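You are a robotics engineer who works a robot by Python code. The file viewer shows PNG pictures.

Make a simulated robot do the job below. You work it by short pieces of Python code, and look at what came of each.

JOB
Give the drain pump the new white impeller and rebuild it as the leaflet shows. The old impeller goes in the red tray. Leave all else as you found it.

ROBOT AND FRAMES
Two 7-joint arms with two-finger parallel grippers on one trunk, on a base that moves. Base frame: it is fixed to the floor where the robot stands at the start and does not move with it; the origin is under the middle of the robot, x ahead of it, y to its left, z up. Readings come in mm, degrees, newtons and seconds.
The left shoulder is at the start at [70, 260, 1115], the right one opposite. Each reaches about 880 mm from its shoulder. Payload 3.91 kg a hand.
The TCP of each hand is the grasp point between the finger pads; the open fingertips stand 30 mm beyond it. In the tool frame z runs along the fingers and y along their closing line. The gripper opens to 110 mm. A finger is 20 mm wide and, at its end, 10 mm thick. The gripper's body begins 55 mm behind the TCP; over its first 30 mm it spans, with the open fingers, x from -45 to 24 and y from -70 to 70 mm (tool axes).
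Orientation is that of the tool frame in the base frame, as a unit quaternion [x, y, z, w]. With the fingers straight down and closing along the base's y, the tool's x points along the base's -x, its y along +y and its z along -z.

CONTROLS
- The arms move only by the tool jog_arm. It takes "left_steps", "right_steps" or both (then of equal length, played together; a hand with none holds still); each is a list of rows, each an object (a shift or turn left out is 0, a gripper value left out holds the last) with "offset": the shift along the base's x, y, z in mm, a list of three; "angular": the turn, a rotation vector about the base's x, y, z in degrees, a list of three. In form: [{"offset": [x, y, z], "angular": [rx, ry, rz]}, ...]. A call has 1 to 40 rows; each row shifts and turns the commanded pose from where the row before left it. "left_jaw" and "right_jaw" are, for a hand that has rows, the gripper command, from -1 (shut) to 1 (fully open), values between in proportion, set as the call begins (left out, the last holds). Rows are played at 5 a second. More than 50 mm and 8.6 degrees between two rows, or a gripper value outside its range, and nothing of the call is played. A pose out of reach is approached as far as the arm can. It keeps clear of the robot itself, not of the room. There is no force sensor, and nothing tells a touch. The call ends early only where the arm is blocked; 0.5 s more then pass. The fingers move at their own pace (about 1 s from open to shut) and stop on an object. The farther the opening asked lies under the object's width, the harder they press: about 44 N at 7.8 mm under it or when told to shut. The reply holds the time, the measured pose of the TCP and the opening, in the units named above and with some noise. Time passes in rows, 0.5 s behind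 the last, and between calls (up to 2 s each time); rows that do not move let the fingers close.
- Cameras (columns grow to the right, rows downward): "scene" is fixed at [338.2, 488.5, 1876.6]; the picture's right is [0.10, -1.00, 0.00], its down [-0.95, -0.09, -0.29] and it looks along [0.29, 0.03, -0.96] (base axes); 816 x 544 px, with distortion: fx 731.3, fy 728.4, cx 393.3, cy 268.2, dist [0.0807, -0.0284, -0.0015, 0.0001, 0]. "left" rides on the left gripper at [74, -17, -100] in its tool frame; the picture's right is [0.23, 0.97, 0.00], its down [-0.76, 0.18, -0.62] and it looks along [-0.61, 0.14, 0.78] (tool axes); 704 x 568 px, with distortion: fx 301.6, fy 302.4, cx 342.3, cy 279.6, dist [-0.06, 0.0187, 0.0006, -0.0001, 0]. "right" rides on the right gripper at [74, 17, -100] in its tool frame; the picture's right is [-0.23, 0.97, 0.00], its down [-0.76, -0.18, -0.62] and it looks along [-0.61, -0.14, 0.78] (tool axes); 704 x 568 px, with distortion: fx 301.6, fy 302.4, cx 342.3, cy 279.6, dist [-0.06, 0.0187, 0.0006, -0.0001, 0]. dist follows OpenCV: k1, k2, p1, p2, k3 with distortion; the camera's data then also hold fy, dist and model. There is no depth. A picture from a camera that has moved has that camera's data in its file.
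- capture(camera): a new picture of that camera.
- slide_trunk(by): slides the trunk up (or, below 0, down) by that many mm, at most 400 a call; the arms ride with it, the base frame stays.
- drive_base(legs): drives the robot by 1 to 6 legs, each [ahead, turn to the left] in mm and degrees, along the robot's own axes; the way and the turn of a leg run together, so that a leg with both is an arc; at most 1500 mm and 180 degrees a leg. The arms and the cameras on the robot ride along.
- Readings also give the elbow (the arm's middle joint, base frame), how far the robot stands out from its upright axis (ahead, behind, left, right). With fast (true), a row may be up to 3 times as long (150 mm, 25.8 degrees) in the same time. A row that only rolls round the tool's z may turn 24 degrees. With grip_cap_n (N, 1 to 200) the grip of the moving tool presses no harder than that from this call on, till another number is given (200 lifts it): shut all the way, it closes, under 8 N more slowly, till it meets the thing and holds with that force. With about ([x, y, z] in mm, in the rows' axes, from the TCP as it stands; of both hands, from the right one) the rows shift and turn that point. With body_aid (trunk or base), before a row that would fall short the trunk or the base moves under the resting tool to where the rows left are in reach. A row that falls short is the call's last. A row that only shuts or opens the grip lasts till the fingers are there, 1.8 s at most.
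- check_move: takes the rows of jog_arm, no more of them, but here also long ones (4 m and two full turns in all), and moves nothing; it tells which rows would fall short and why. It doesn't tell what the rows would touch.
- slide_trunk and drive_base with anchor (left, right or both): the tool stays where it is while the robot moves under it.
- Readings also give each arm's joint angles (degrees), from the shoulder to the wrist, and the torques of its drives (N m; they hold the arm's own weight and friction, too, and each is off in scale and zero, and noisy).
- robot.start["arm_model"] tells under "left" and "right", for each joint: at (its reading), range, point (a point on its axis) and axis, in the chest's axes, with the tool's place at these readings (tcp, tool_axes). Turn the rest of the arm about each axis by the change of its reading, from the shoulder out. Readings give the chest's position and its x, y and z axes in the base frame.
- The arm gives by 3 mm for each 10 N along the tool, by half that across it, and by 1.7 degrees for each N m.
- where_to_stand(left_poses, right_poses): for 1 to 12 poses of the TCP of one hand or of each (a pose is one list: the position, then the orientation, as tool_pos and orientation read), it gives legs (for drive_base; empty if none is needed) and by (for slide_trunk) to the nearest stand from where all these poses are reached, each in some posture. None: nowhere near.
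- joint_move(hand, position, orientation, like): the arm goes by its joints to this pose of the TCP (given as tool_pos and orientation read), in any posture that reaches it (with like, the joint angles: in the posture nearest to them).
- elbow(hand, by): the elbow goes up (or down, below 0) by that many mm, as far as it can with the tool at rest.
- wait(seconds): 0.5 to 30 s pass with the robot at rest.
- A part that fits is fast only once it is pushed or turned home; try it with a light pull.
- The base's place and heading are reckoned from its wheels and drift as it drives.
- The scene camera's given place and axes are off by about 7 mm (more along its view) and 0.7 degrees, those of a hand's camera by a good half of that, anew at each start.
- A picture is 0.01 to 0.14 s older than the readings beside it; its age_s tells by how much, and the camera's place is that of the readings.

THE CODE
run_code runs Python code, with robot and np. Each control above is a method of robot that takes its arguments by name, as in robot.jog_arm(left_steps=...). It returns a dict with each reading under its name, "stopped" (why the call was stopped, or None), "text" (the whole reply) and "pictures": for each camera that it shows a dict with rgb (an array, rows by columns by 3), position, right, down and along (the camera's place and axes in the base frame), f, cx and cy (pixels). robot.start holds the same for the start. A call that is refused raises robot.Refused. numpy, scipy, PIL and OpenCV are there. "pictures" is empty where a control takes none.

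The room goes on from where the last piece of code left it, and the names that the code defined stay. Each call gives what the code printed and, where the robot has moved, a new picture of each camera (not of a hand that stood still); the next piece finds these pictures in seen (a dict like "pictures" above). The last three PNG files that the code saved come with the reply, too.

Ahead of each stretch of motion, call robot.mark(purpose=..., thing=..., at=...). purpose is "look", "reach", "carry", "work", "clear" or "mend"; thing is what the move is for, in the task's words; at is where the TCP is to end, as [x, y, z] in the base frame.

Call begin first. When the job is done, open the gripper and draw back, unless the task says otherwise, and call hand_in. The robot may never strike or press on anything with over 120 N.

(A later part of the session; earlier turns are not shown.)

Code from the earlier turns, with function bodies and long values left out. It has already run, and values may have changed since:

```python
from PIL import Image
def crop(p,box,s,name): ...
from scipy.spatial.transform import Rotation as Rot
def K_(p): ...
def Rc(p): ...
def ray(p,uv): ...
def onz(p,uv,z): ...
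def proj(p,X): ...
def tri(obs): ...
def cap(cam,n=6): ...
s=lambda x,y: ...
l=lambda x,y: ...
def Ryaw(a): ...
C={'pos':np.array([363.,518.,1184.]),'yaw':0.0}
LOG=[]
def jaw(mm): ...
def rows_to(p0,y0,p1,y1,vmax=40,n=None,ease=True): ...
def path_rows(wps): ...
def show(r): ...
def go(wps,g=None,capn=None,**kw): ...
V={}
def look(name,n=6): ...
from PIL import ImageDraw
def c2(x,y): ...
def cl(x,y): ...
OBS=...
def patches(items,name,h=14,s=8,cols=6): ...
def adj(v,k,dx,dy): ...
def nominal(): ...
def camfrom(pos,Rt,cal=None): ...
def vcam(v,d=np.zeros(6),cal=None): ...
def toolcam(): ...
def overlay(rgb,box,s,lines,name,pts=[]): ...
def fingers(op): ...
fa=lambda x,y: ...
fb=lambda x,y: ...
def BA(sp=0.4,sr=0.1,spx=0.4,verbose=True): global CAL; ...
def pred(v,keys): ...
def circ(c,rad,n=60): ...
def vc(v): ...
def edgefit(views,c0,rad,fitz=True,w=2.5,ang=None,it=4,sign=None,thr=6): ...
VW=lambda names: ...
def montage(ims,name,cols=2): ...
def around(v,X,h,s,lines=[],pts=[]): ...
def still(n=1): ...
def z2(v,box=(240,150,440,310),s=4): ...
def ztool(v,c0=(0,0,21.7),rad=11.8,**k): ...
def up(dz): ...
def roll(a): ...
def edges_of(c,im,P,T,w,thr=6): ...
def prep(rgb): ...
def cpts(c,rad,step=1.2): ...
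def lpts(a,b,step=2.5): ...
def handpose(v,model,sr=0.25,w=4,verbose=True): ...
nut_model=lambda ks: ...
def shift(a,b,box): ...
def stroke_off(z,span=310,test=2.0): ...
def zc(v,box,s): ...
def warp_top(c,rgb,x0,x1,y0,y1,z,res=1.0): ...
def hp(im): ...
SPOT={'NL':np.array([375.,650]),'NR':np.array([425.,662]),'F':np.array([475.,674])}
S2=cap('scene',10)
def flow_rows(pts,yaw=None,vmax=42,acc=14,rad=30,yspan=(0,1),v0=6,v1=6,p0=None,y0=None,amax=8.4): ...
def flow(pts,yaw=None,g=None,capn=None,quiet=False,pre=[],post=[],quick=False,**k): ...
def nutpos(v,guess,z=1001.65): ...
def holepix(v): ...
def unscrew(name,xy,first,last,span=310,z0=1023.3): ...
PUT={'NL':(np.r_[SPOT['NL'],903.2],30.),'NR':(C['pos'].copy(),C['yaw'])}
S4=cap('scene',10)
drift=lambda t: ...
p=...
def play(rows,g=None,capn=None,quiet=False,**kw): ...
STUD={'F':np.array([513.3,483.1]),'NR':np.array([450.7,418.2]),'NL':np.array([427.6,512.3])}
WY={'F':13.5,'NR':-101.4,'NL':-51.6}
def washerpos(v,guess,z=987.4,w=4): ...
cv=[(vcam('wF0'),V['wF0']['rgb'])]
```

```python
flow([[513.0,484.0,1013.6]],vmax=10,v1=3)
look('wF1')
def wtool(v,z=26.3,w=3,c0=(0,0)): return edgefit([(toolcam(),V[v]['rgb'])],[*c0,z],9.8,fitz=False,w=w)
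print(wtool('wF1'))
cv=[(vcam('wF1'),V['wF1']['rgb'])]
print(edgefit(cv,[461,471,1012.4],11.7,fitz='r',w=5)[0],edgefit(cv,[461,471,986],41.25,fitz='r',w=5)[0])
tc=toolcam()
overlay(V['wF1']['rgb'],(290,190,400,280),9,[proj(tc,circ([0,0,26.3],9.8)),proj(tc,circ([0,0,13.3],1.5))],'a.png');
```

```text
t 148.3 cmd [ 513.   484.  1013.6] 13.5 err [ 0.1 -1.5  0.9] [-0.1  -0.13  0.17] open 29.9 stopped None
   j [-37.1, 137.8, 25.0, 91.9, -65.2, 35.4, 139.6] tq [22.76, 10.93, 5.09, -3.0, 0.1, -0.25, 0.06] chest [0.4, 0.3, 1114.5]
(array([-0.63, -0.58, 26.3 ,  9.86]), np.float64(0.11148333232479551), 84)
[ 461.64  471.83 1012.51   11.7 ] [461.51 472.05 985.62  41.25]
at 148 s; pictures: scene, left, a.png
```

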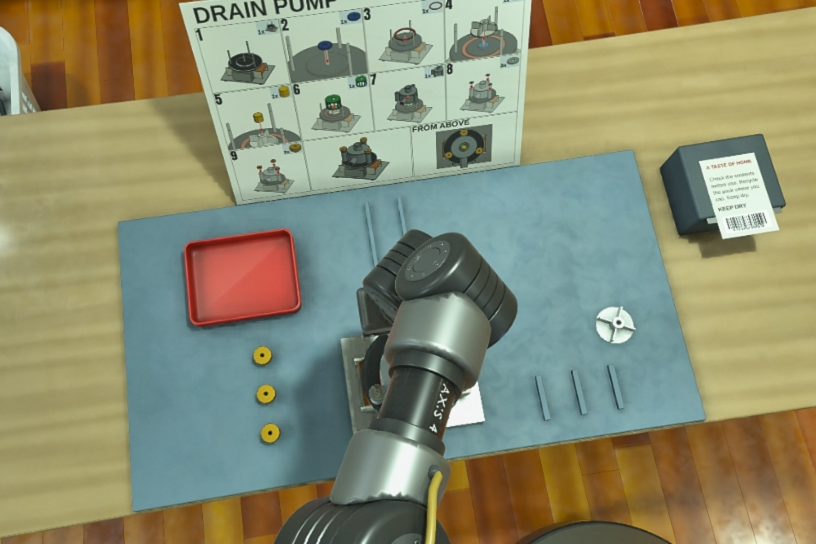

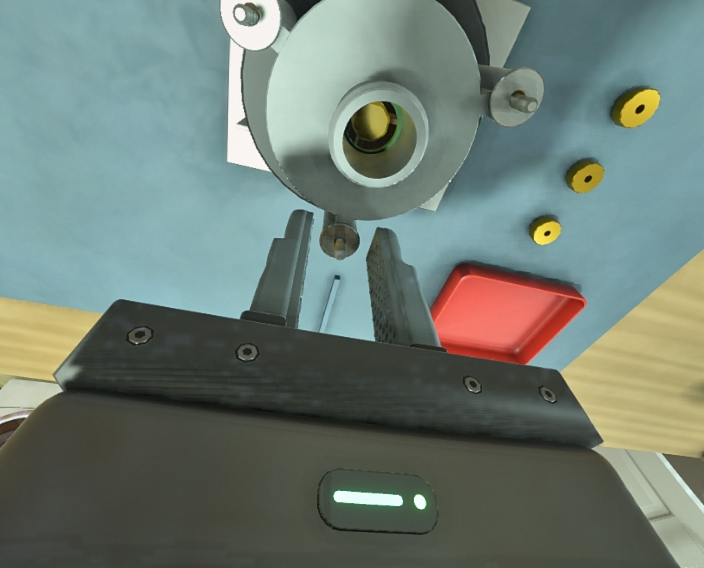

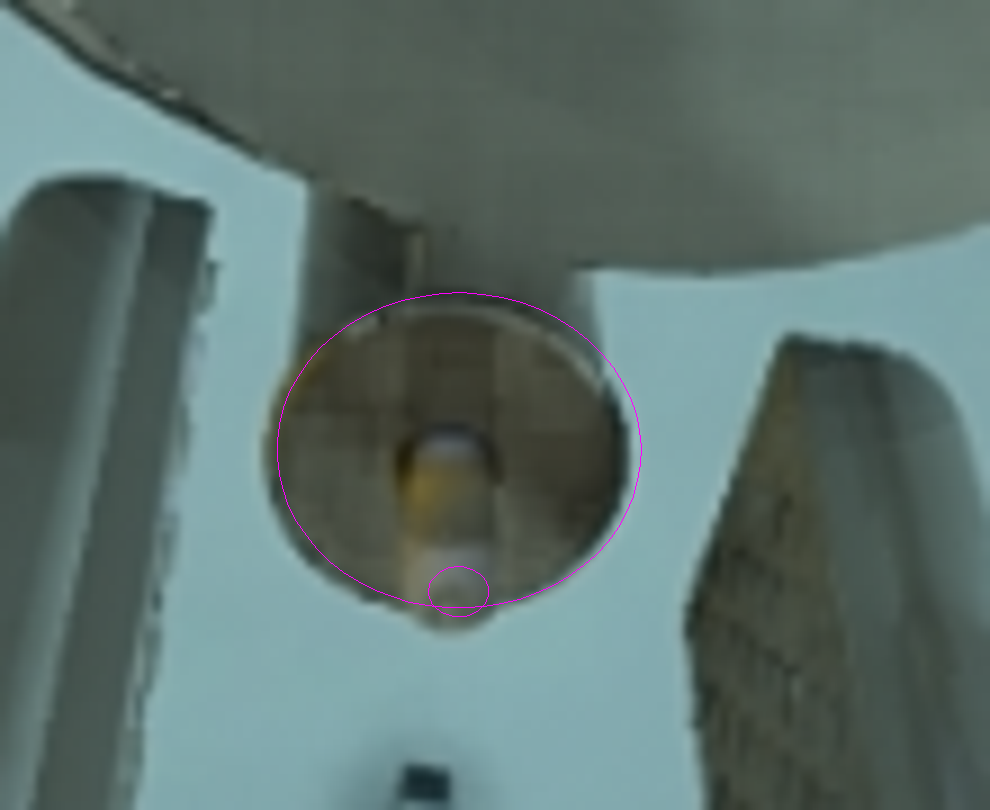

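```python
def tool2base(v2): return (Ryaw(C['yaw']).apply([v2[0],v2[1],0]))*[1,1,0]
play([{'offset':tool2base([-0.5,-0.8]).tolist()}])
play(still(1),g=0,capn=15)
look('wF2'); print(wtool('wF2'))
robot.mark(purpose='carry',thing='far washer',at=[476.3,193.5,900])
flow([C['pos']+[0,0,24]],vmax=8)
look('wF3'); print(wtool('wF3'))
montage([z2(v,(290,180,400,280),7) for v in ['wF2','wF3']],'a.png')
```

```text
t 148.9 cmd [ 513.7  483.3 1013.6] 13.5 err [-1.3  0.3  1.2] [-0.1  -0.13  0.17] open 29.9 stopped None
   j [-37.3, 137.9, 25.0, 91.7, -65.1, 35.5, 139.5] tq [22.64, 12.3, 4.66, -3.76, 0.09, -0.1, -0.01] chest [0.4, 0.2, 1114.5]
t 150.4 cmd [ 513.7  483.3 1013.6] 13.5 err [-1.5 -0.1  1.7] [-0.1  -0.13  0.17] open 19.2 stopped None
   j [-37.2, 137.9, 25.1, 91.6, -65.2, 35.5, 139.5] tq [22.24, 11.33, 4.28, -3.62, 0.02, -0.06, -0.06] chest [0.3, 0.1, 1114.5]
(array([-0.03,  0.3 , 26.3 ,  9.75]), np.float64(0.20013838235822817), 78)
t 151.6 cmd [ 513.7  483.3 1037.6] 13.5 err [-0.2 -0.6  0.1] [-0.21 -0.14  0.17] open 19.2 stopped None
   j [-35.3, 139.5, 24.5, 89.8, -66.9, 38.5, 137.7] tq [22.64, 12.02, 4.41, -3.87, -0.13, -0.09, -0.05] chest [0.2, 0.1, 1114.5]
(array([ 0.2 ,  0.24, 26.3 ,  9.88]), np.float64(0.22679565390589196), 83)
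at 152 s; pictures: scene, left, a.png
```

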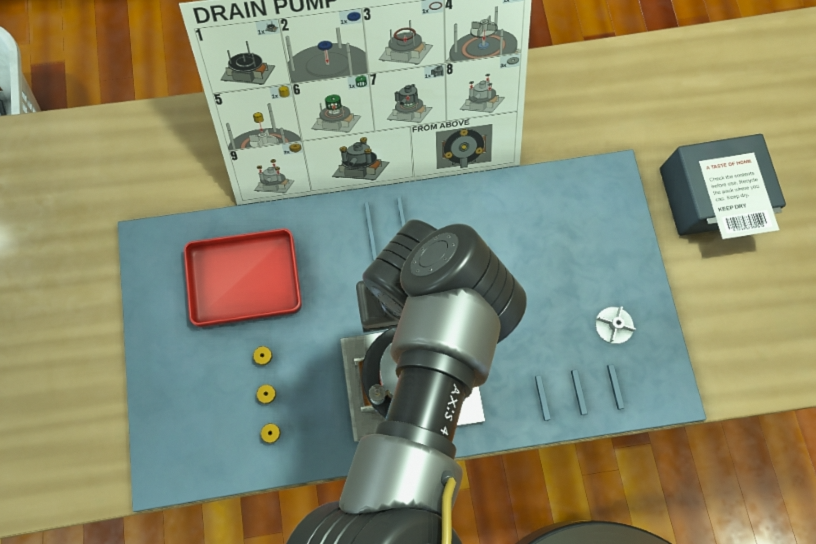

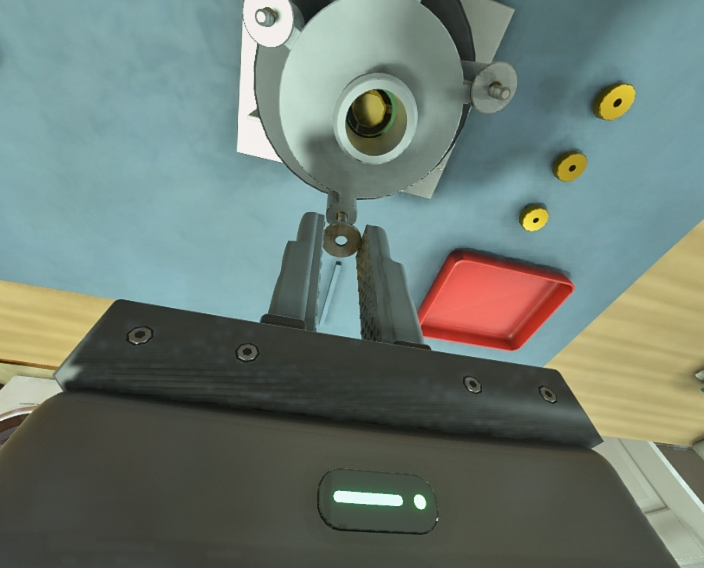

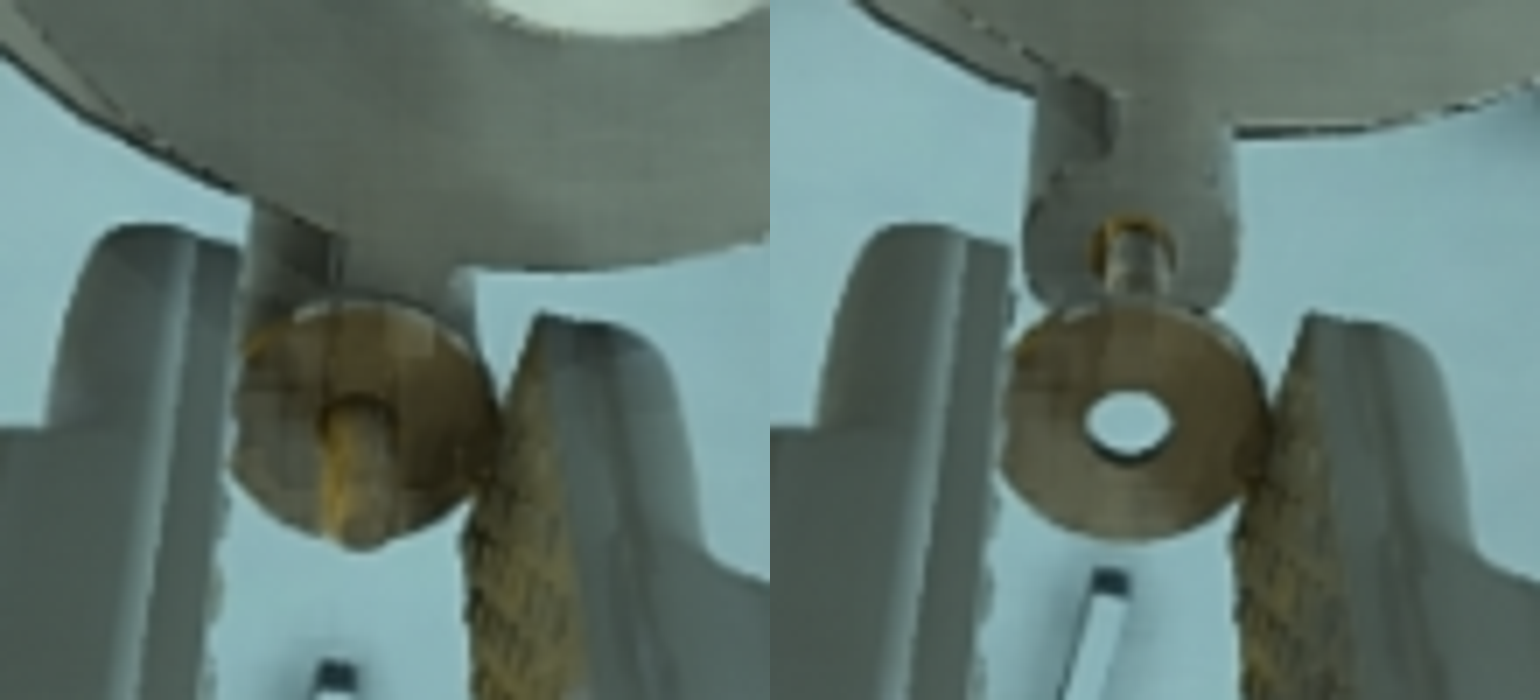

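```python
RIB={1:np.array([452.7,291.0]),2:np.array([464.7,242.0]),3:np.array([476.3,193.5])}
p=C['pos'].copy()
pts_=[[p[0],p[1],1065],[*RIB[1],1065],[*RIB[1],918]]
rows=flow_rows(pts_,2.0,rad=[20,60],yspan=(0.1,0.8))
print(robot.check_move(left_steps=rows)['text'])
robot.mark(purpose='carry',thing='far washer',at=[*RIB[1],901])
play(rows)
look('rF0')
print(wtool('rF0'))
Image.fromarray(V['rF0']['rgb']).crop((0,0,704,330)).resize((1408,660),Image.BICUBIC).save('a.png')
```

```text
every row is in reach
t 154.2 cmd [452.7 291.  918. ] 2.0 err [-0.9  1.4 -0.7] [-0.23 -0.12  0.06] open 19.2 stopped None
   j [-54.6, 141.4, 50.2, 122.6, -62.1, 14.4, 170.2] tq [23.77, 5.02, 4.88, -1.88, 0.17, -0.2, -0.1] chest [-0.6, -0.1, 1116.9]
(array([ 0.06,  0.13, 26.3 ,  9.84]), np.float64(0.19161262059175616), 81)
at 154 s; pictures: scene, left, a.png
```

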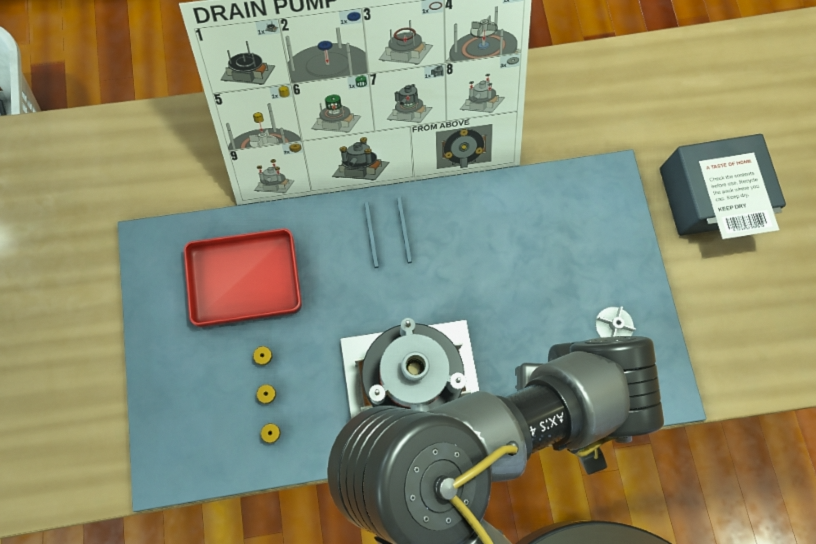

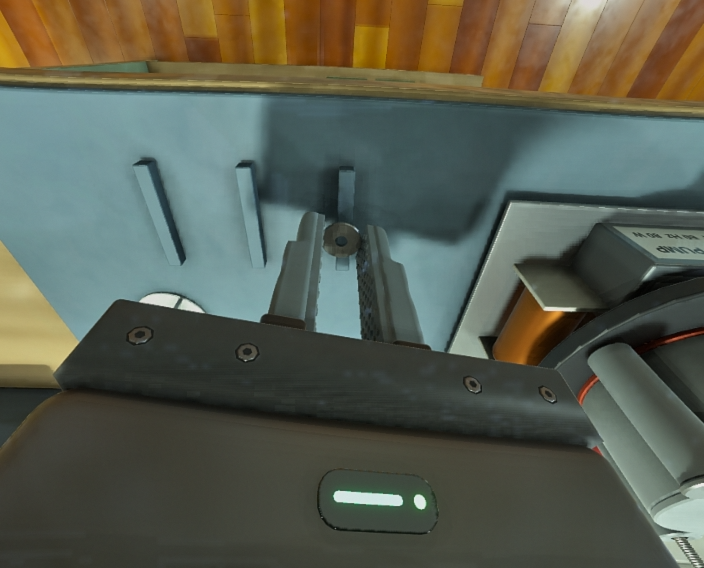

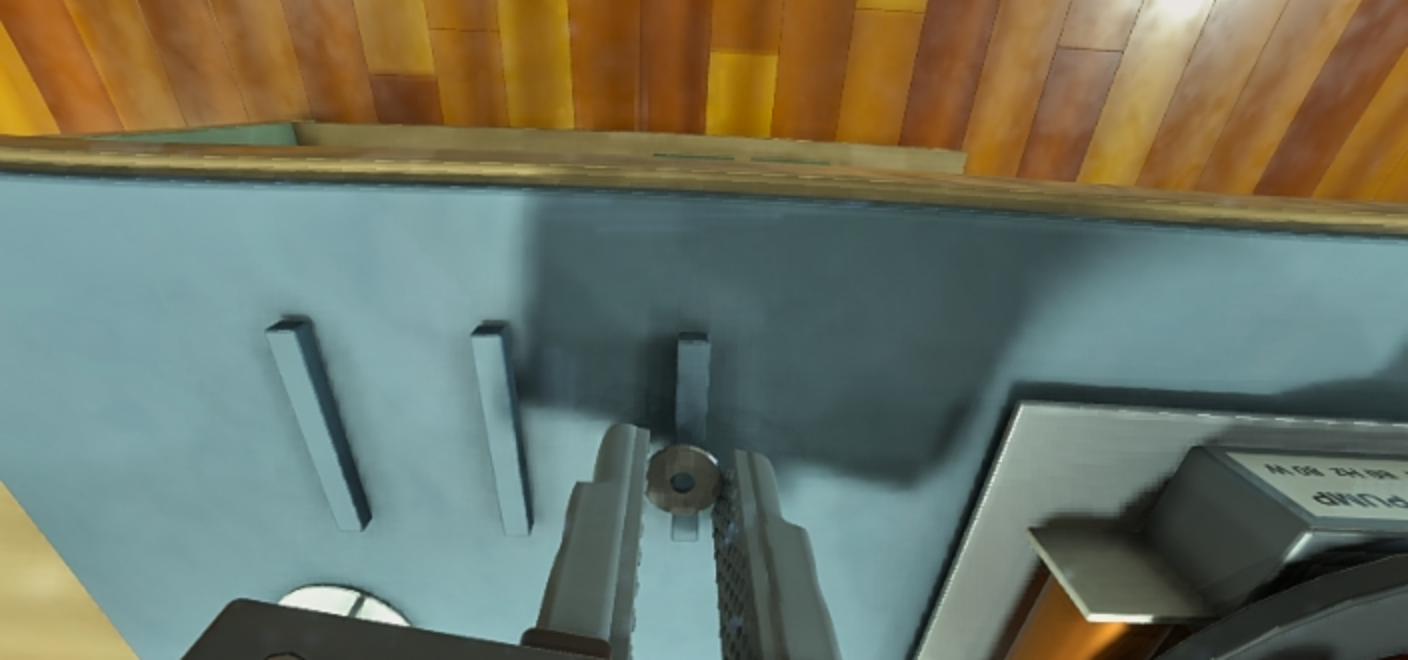

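```python
def topview(vs,reg,z,res,name,cams=None,cols=None):
    ims=[]
    for v in vs:
        im=Image.fromarray(warp_top(vc(v),V[v]['rgb'],*reg,z,res)); d=ImageDraw.Draw(im)
        for x in range(int(np.ceil(reg[0]/10))*10,int(reg[1]),10):
            for y in range(int(np.ceil(reg[2]/10))*10,int(reg[3]),10):
                a,b=(reg[3]-y)/res,(reg[1]-x)/res; d.ellipse((a-1,b-1,a+1,b+1),fill=(255,0,0))
                if y==int(np.ceil(reg[2]/10))*10: d.text((a-22,b-10),str(x),fill=(255,0,0))
                if x==int(np.ceil(reg[0]/10))*10 and y%20==0: d.text((a-8,b-12),str(y),fill=(255,0,0))
        d.text((3,3),v,fill=(255,255,0)); ims.append(im)
    montage(ims,name,cols or len(vs))
topview(['rF0','NRc1','NRt','A2'],(412,515,176,310),873,0.18,'a.png',cols=2)
```

```text
at 154 s; pictures: a.png
```

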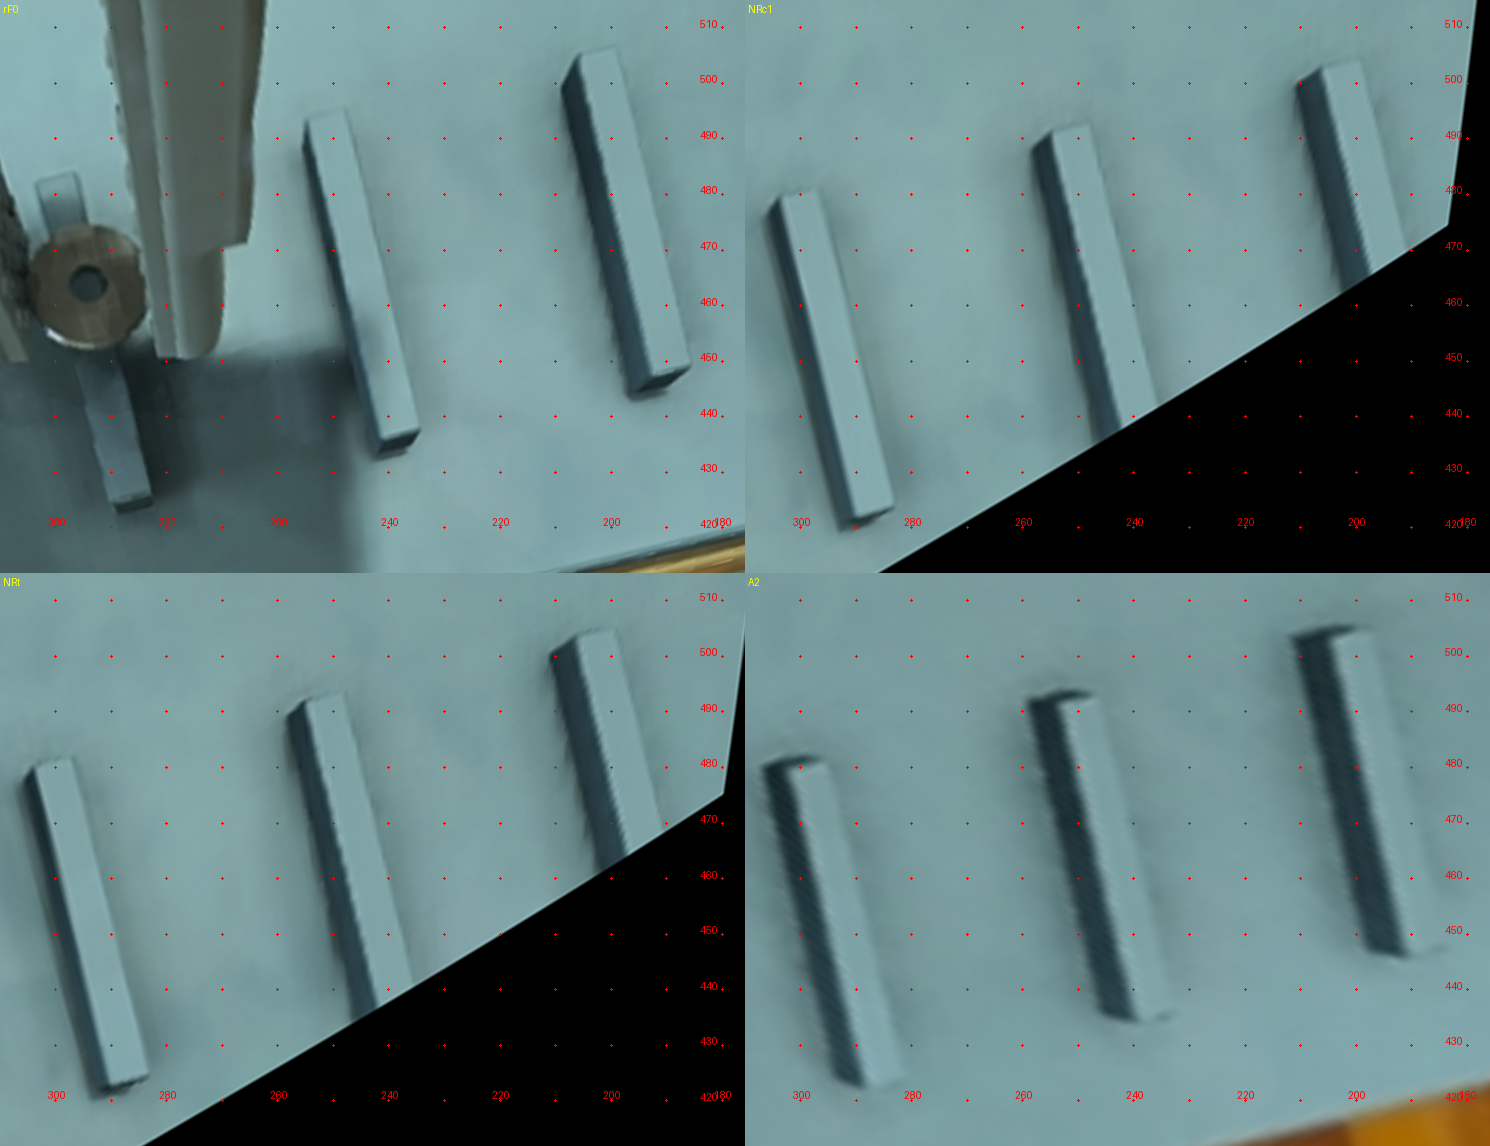

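```python
flow([[452.7,292.8,900.5]],vmax=8,v1=2)
look('rF1'); print(wtool('rF1'))
montage([z2(v,(280,150,410,290),5) for v in ['rF0','rF1']],'a.png')
topview(['rF1'],(412,515,226,320),873,0.15,'b.png')
```

```text
t 155.2 cmd [452.7 292.8 900.5] 2.0 err [-0.1  1.2  2. ] [ 0.   -0.23  0.18] open 19.2 stopped None
   j [-56.5, 141.5, 49.4, 122.3, -61.1, 12.2, 169.9] tq [20.81, 3.69, 3.99, -1.03, 0.3, 0.03, -0.1] chest [-0.7, -0.4, 1116.5]
(array([-0.13,  0.45, 26.3 ,  9.91]), np.float64(0.1535850561572789), 81)
at 155 s; pictures: scene, left, a.png, b.png
```

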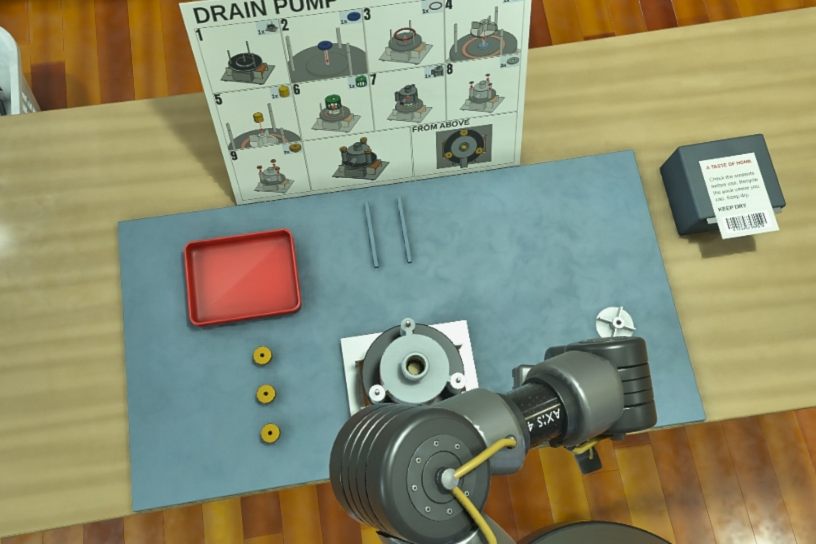

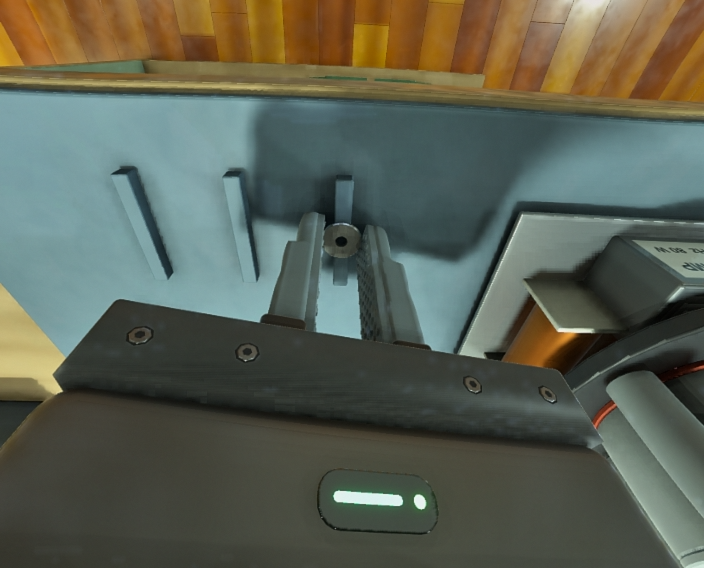

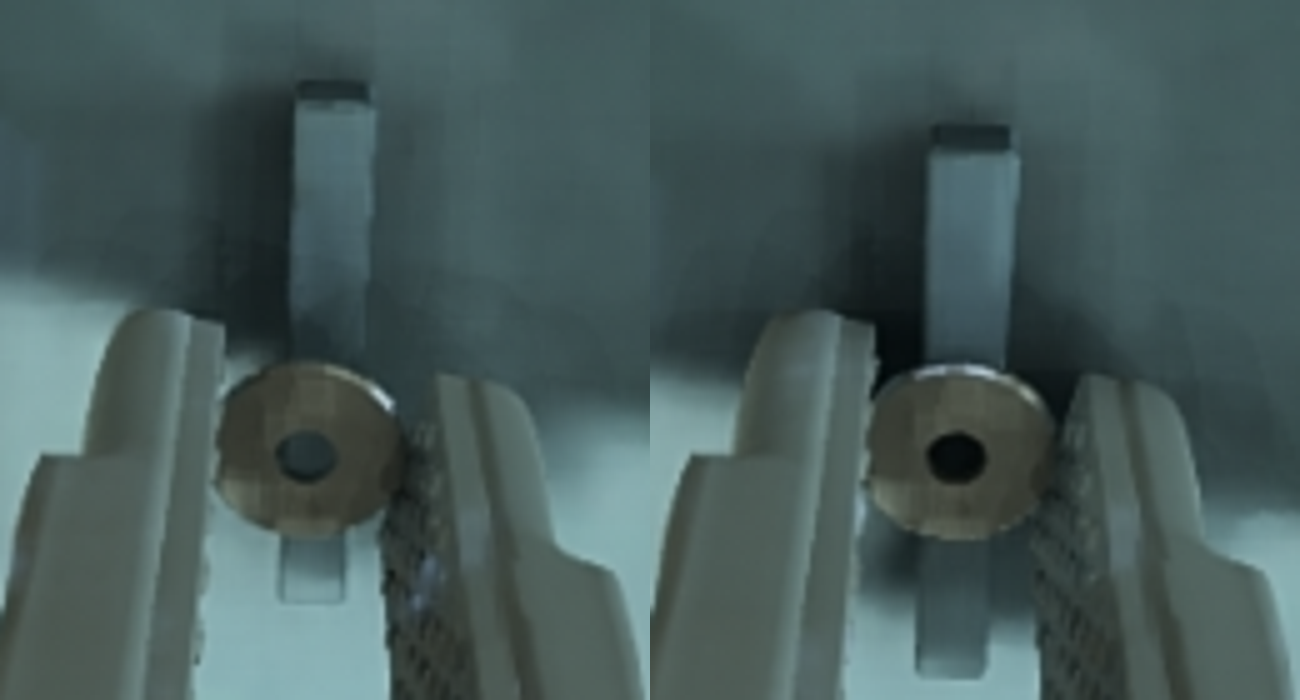

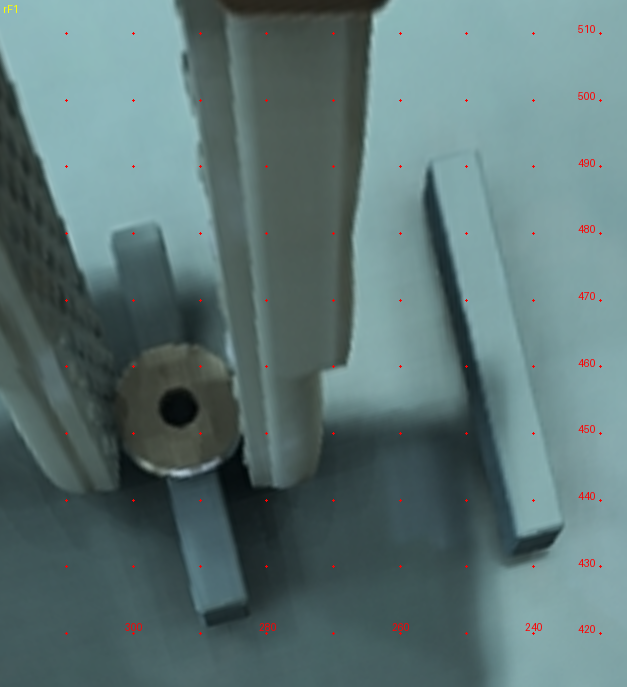

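```python
robot.mark(purpose='clear',thing='far washer',at=[452.7,292.8,940])
play(up(0.8),g=30)
play(still(1),quiet=True)
look('rF2'); print(wtool('rF2'))
WPUT={'F':(C['pos'].copy(),C['yaw'])}
robot.mark(purpose='reach',thing='near right washer',at=[*STUD['NR'],1014])
p=C['pos'].copy()
flow([[p[0],p[1],1070],[*STUD['NR'],1070],[*STUD['NR'],1036]],WY['NR'],rad=[55,28],yspan=(0.15,0.95))
look('wNR0')
print(washerpos('wNR0',STUD['NR']))
cv=[(vcam('wNR0'),V['wNR0']['rgb'])]
print(edgefit(cv,[461,470.5,1012.4],11.7,fitz='r',w=5)[0],edgefit(cv,[461,470.5,986],41.25,fitz='r',w=5)[0])
montage([z2('rF2',(280,150,410,290),5),around('wNR0',np.r_[STUD['NR'],988],40,8,[circ([*STUD['NR'],987.4],9.75),circ([*STUD['NR'],1000.5],1.5)])],'a.png')
```

```text
t 156.1 cmd [452.7 292.8 901.3] 2.0 err [ 1.  -0.9  2.1] [ 0.   -0.23  0.18] open 30.3 stopped None
   j [-56.6, 141.6, 49.4, 122.5, -61.0, 12.0, 170.1] tq [24.69, 4.43, 4.99, -1.35, -0.02, -0.16, -0.01] chest [-0.2, -0.3, 1116.2]
(array([-1.14,  0.99, 26.3 , 10.01]), np.float64(0.19920125674681427), 94)
t 159.9 cmd [ 450.7  418.2 1036. ] -101.4 err [-1.2  0.2  1.5] [-0.02 -0.16 -0.05] open 30.3 stopped None
   j [-28.7, 134.7, 31.8, 112.0, -68.5, 32.7, 40.5] tq [19.38, 10.8, 5.05, -2.64, 0.05, -0.28, 0.04] chest [0.1, -0.4, 1115.8]
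(array([449.65, 417.46, 987.4 ,   9.88]), np.float64(0.1506956100419038), 76)
[ 460.9   469.65 1012.82   11.7 ] [460.79 469.7  986.17  41.25]
at 160 s; pictures: scene, left, a.png
```

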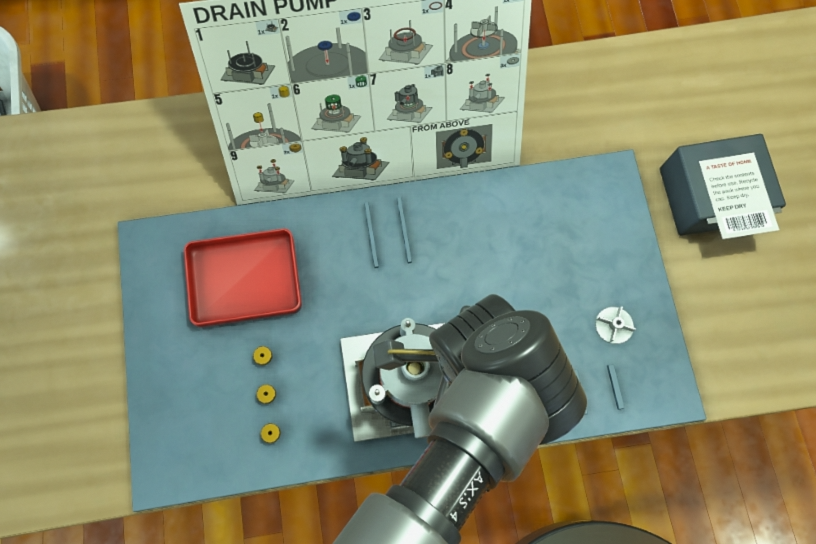

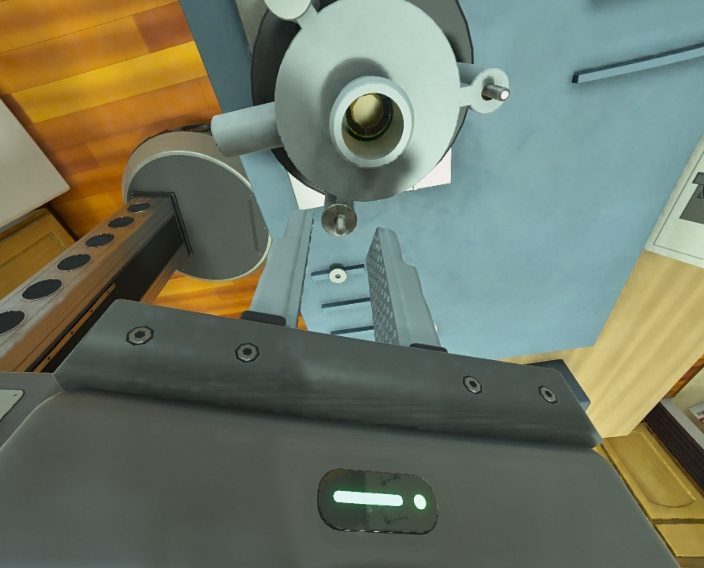

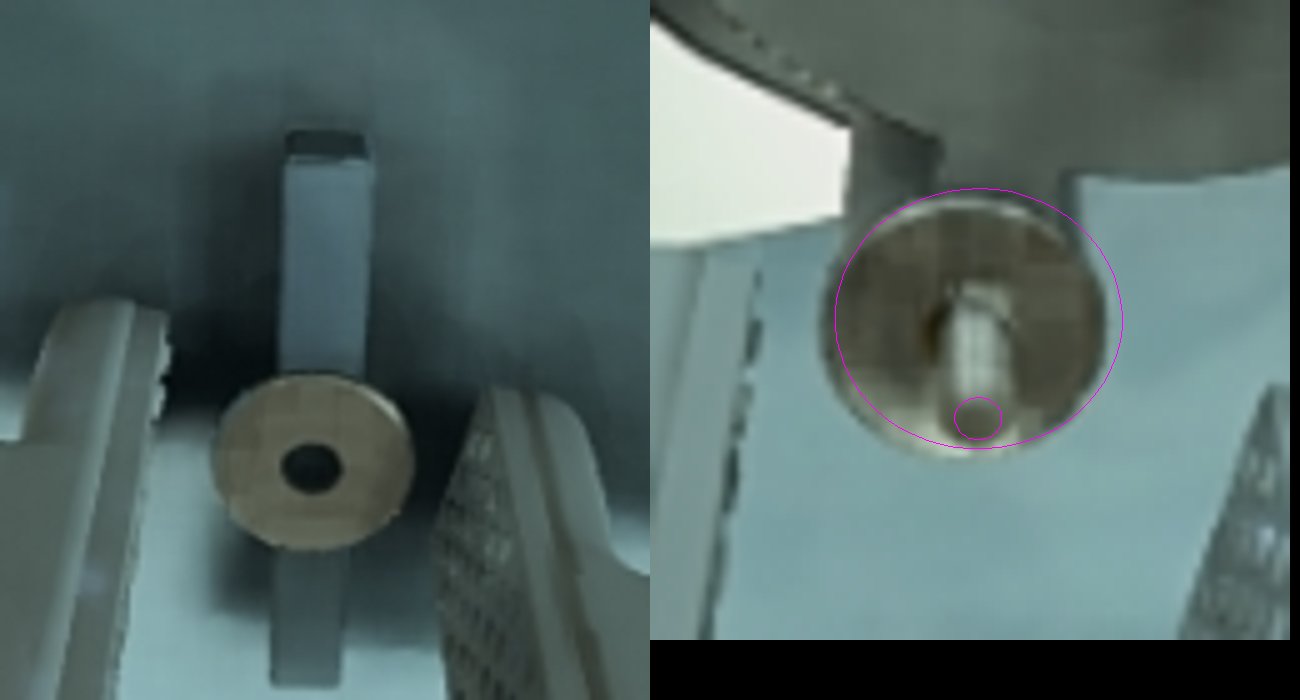

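```python
def aim(xy): return np.array(xy[:2])-tool2base([0,0.3])[:2]
def grab_washer(name,xy,z):
    flow([[*aim(xy),z]],vmax=10,v1=3)
    look(name+'1'); e=wtool(name+'1'); print(e)
    d=e[0][:2]-[0,0.3]
    assert np.abs(d).max()<2 and e[1]<0.4
    if np.abs(d).max()>0.5: play([{'offset':tool2base(d).tolist()}],quiet=True)
    play(still(1),g=0,capn=15)
    look(name+'2'); print(wtool(name+'2'))
grab_washer('wNR',[449.65,417.46],1013.7)
assert 18<LOG[-1][2]['left_opening']<20.5
robot.mark(purpose='carry',thing='near right washer',at=[464.7,244,901])
flow([C['pos']+[0,0,24]],vmax=8)
look('wNR3'); print(wtool('wNR3'))
montage([z2(v,(290,180,400,280),5) for v in ['wNR1','wNR2','wNR3']],'a.png',3)
RIB={1:np.array([452.7,293.0]),2:np.array([463.8,244.3]),3:np.array([475.2,195.6])}
p=C['pos'].copy()
for yw in (-8,-167.4):
    print(robot.check_move(left_steps=flow_rows([[p[0],p[1],1060],[*RIB[2],1060],[*RIB[2],903]],yw,rad=[20,60],yspan=(0.1,0.8)))['text'])
```

```text
t 160.8 cmd [ 449.4  417.5 1013.7] -101.4 err [-1.   0.4  0.1] [-0.02 -0.16  0.28] open 30.3 stopped None
   j [-30.8, 133.5, 31.5, 113.9, -66.7, 29.6, 42.3] tq [19.08, 10.69, 4.92, -2.83, 0.08, -0.33, 0.01] chest [0.1, -0.5, 1115.8]
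(array([-0.26,  1.01, 26.3 ,  9.87]), np.float64(0.10049258249809205), 88)
t 162.8 cmd [ 450.   417.1 1013.7] -101.4 err [ 0.2 -0.  -0.3] [-0.18 -0.15  0.28] open 18.0 stopped None
   j [-31.1, 133.7, 31.5, 113.6, -66.5, 29.7, 42.3] tq [18.87, 11.71, 5.05, -2.55, 0.19, -0.21, -0.03] chest [-0.1, -0.6, 1115.8]
(array([-0.26,  0.23, 26.3 ,  9.85]), np.float64(0.10405769602178036), 77)
Traceback (most recent call last):
  File "code45", line 12, in <module>
    assert 18<LOG[-1][2]['left_opening']<20.5
           ^^^^^^^^^^^^^^^^^^^^^^^^^^^^^^^^^^
AssertionError
at 163 s; pictures: scene, left
```

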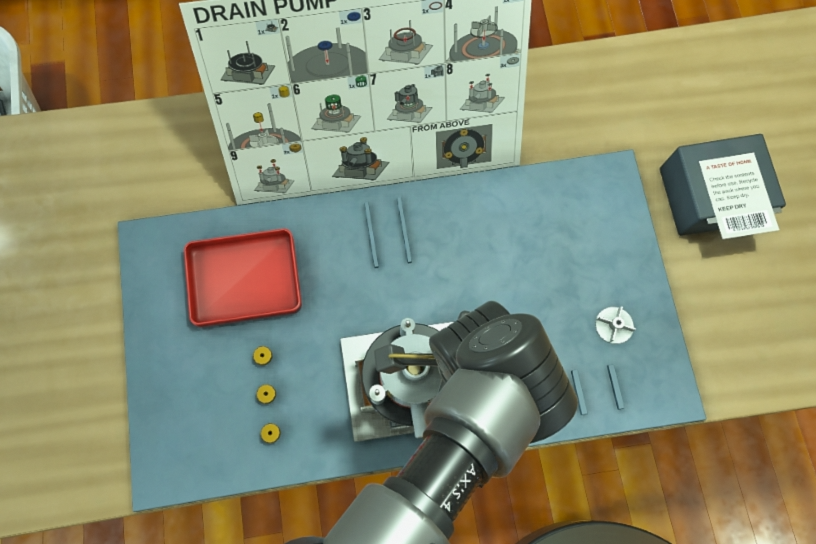

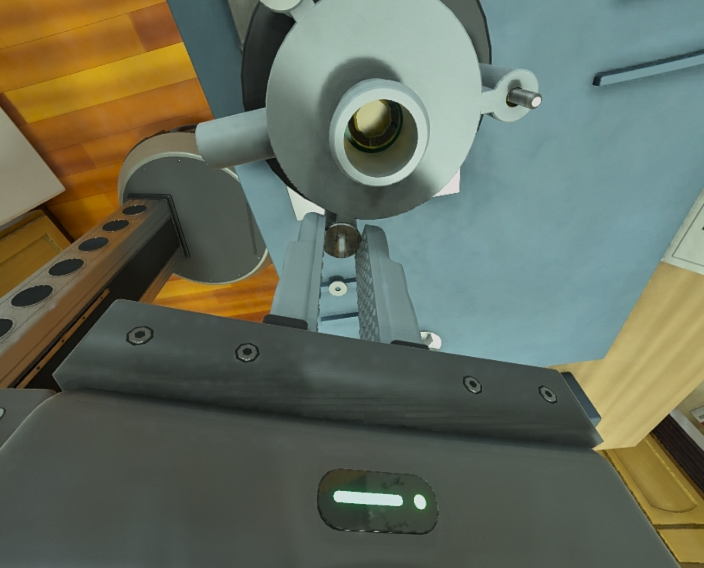

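```python
robot.mark(purpose='carry',thing='near right washer',at=[464,244,901])
flow([C['pos']+[0,0,24]],vmax=8)
look('wNR3'); print(wtool('wNR3'))
montage([z2(v,(290,180,400,280),5) for v in ['wNR1','wNR2','wNR3']],'a.png',3)
RIB={1:np.array([452.7,293.0]),2:np.array([463.8,244.3]),3:np.array([475.2,195.6])}
p=C['pos'].copy()
for yw in (-8,-167.4):
    print(robot.check_move(left_steps=flow_rows([[p[0],p[1],1060],[*RIB[2],1060],[*RIB[2],903]],yw,rad=[20,60],yspan=(0.1,0.8)))['text'])
```

```text
t 163.9 cmd [ 450.   417.1 1037.7] -101.4 err [-0.1 -0.5  0.5] [-0.18 -0.15  0.28] open 18.0 stopped None
   j [-28.4, 135.0, 31.5, 112.1, -68.2, 33.0, 40.8] tq [18.56, 11.98, 5.25, -3.21, -0.09, -0.12, 0.01] chest [-0.1, -0.8, 1115.8]
(array([-0.26,  0.27, 26.3 ,  9.91]), np.float64(0.20084456882778717), 82)
every row is in reach
every row is in reach
at 164 s; pictures: scene, left, a.png
```

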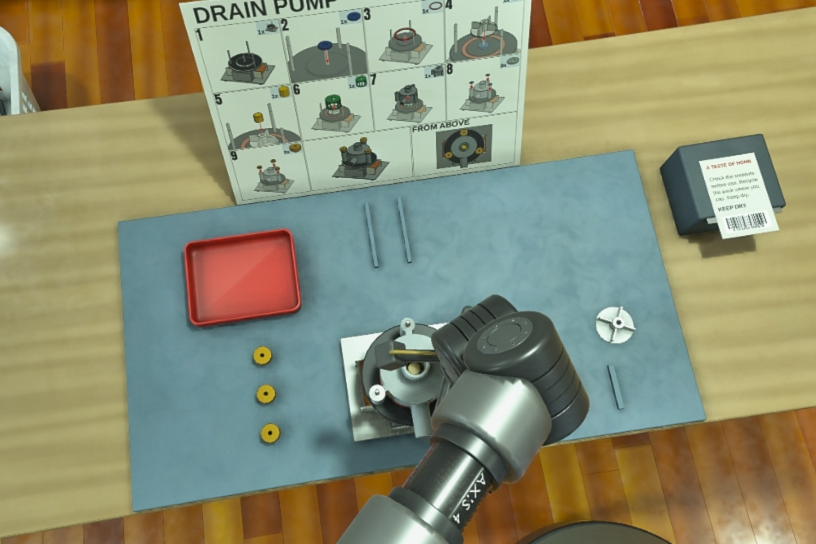

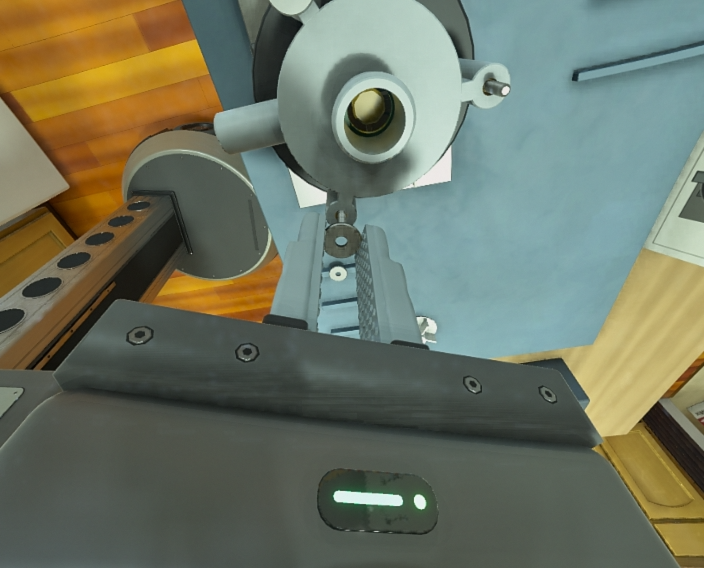

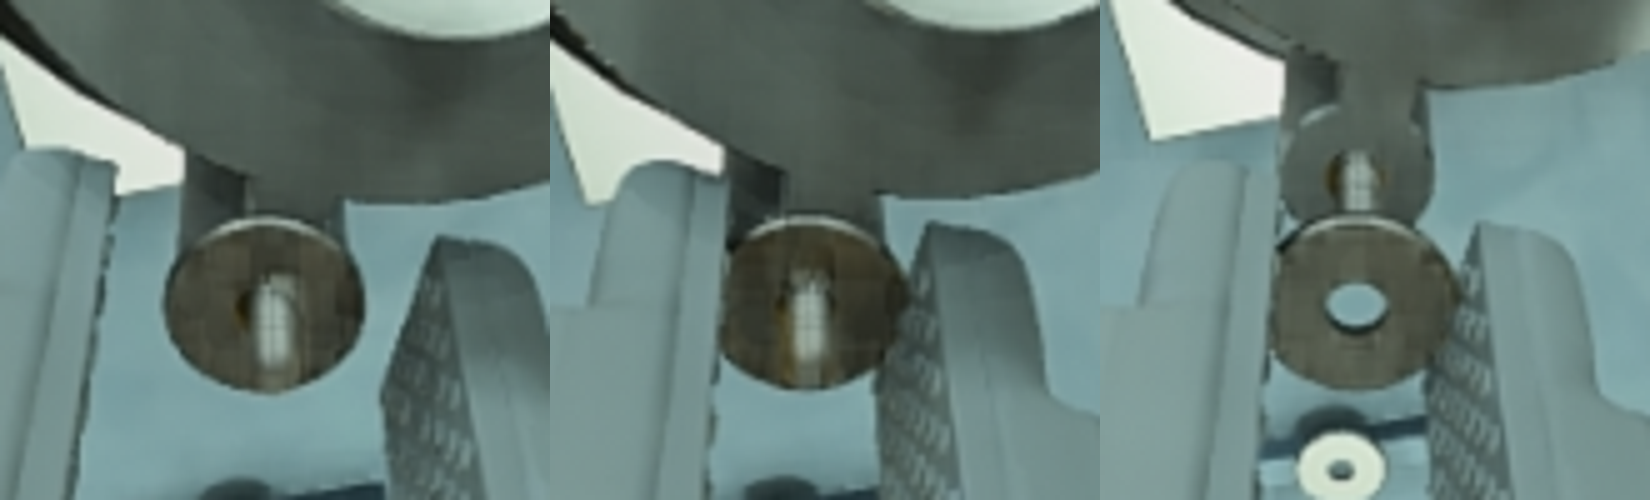

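```python
p=C['pos'].copy()
flow([[p[0],p[1],1058],[*RIB[2],1058],[*RIB[2],901.2]],-160,rad=[20,70],yspan=(0.1,0.8),v1=2)
look('rNR1'); print(wtool('rNR1'))
montage([z2(v,(270,150,420,300),5) for v in ['rNR1']],'a.png',1)
topview(['rNR1'],(412,515,176,310),873,0.15,'b.png')
```

```text
t 166.3 cmd [463.8 244.3 901.2] -160.0 err [ 0.5 -0.4  1.5] [-0.02  0.11  0.28] open 18.0 stopped None
   j [-61.4, 147.0, 57.6, 119.7, -64.8, 13.2, 13.1] tq [23.53, 3.03, 5.16, -1.92, 0.42, -0.33, -0.01] chest [-0.1, -1.1, 1114.7]
(array([-0.12,  0.26, 26.3 ,  9.79]), np.float64(0.38582124024339093), 77)
at 166 s; pictures: scene, left, a.png, b.png
```

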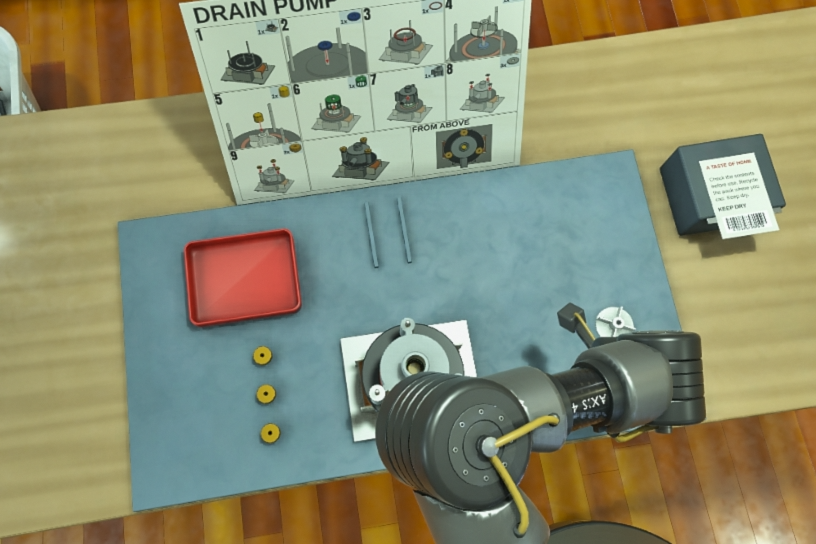

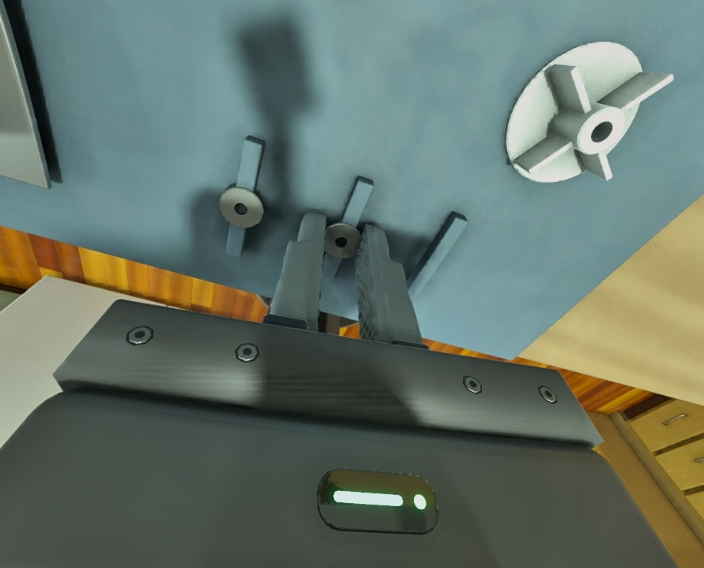

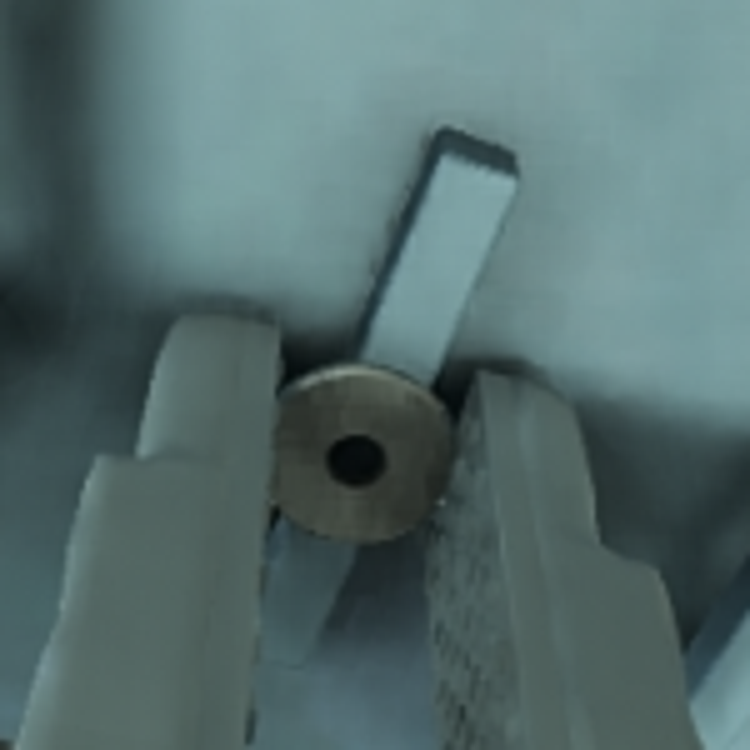

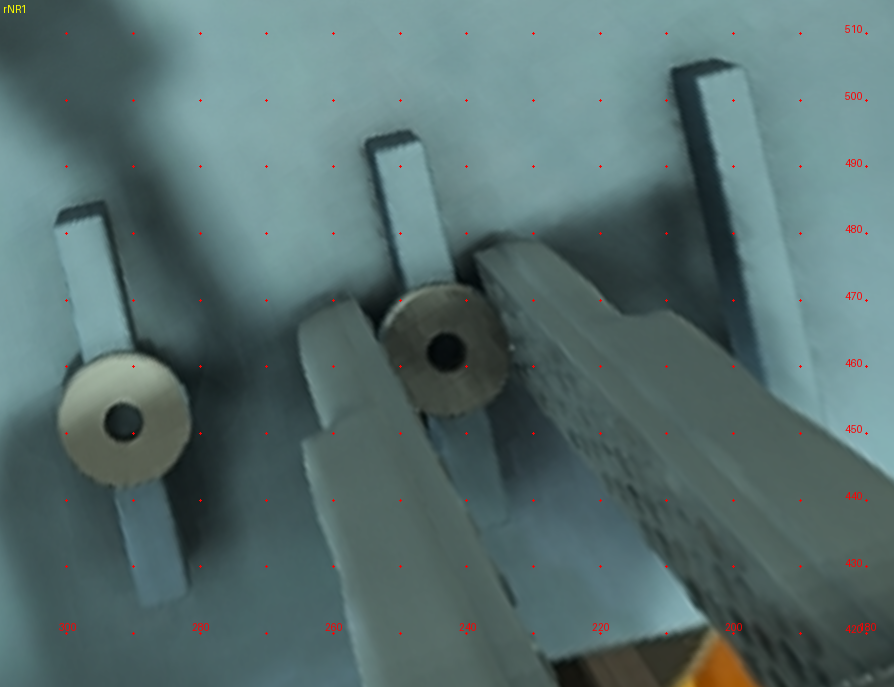

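```python
print('elbow',LOG[-1][2]['left_elbow'])
robot.mark(purpose='clear',thing='near right washer',at=[*RIB[2],940])
play(still(1),g=30)
look('rNR2'); print(wtool('rNR2'))
WPUT['NR']=(C['pos'].copy(),C['yaw'])
robot.mark(purpose='reach',thing='near left washer',at=[*STUD['NL'],1014])
p=C['pos'].copy()
flow([[p[0],p[1],1070],[*STUD['NL'],1070],[*STUD['NL'],1036]],WY['NL'],rad=[70,28],yspan=(0.15,0.95))
look('wNL0')
print(washerpos('wNL0',STUD['NL']))
cv=[(vcam('wNL0'),V['wNL0']['rgb'])]
print(edgefit(cv,[461,470.5,1012.4],11.7,fitz='r',w=5)[0],edgefit(cv,[461,470.5,986],41.25,fitz='r',w=5)[0])
montage([z2('rNR2',(280,150,410,290),5),around('wNL0',np.r_[STUD['NL'],988],40,8,[circ([*STUD['NL'],987.4],9.75),circ([*STUD['NL'],1000.5],1.5)])],'a.png')
```

```text
elbow [370.3, 444.7, 1259.2]
t 166.9 cmd [463.8 244.3 901.2] -160.0 err [ 0.7  1.4 -0.6] [-0.04  0.23  0.28] open 29.9 stopped None
   j [-61.5, 147.1, 57.6, 119.7, -64.7, 13.1, 13.1] tq [25.87, 1.92, 5.25, -1.3, -0.03, -0.16, 0.01] chest [0.4, -0.7, 1114.6]
(array([-1.69,  0.47, 26.3 , 10.03]), np.float64(0.1960460606031982), 93)
t 170.8 cmd [ 427.6  512.3 1036. ] -51.6 err [ 0.2  0.7 -0.3] [-0.16  0.2   0.06] open 29.9 stopped None
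   j [-19.8, 130.6, 15.3, 105.6, -69.0, 33.8, 73.3] tq [16.14, 15.09, 4.69, -3.27, 0.11, -0.29, -0.07] chest [0.8, -0.5, 1115.3]
(array([427.56, 512.89, 987.4 ,   9.92]), np.float64(0.26754364307486966), 85)
[ 461.    470.48 1011.85   11.7 ] [461.21 469.85 985.24  41.25]
at 171 s; pictures: scene, left, a.png
```

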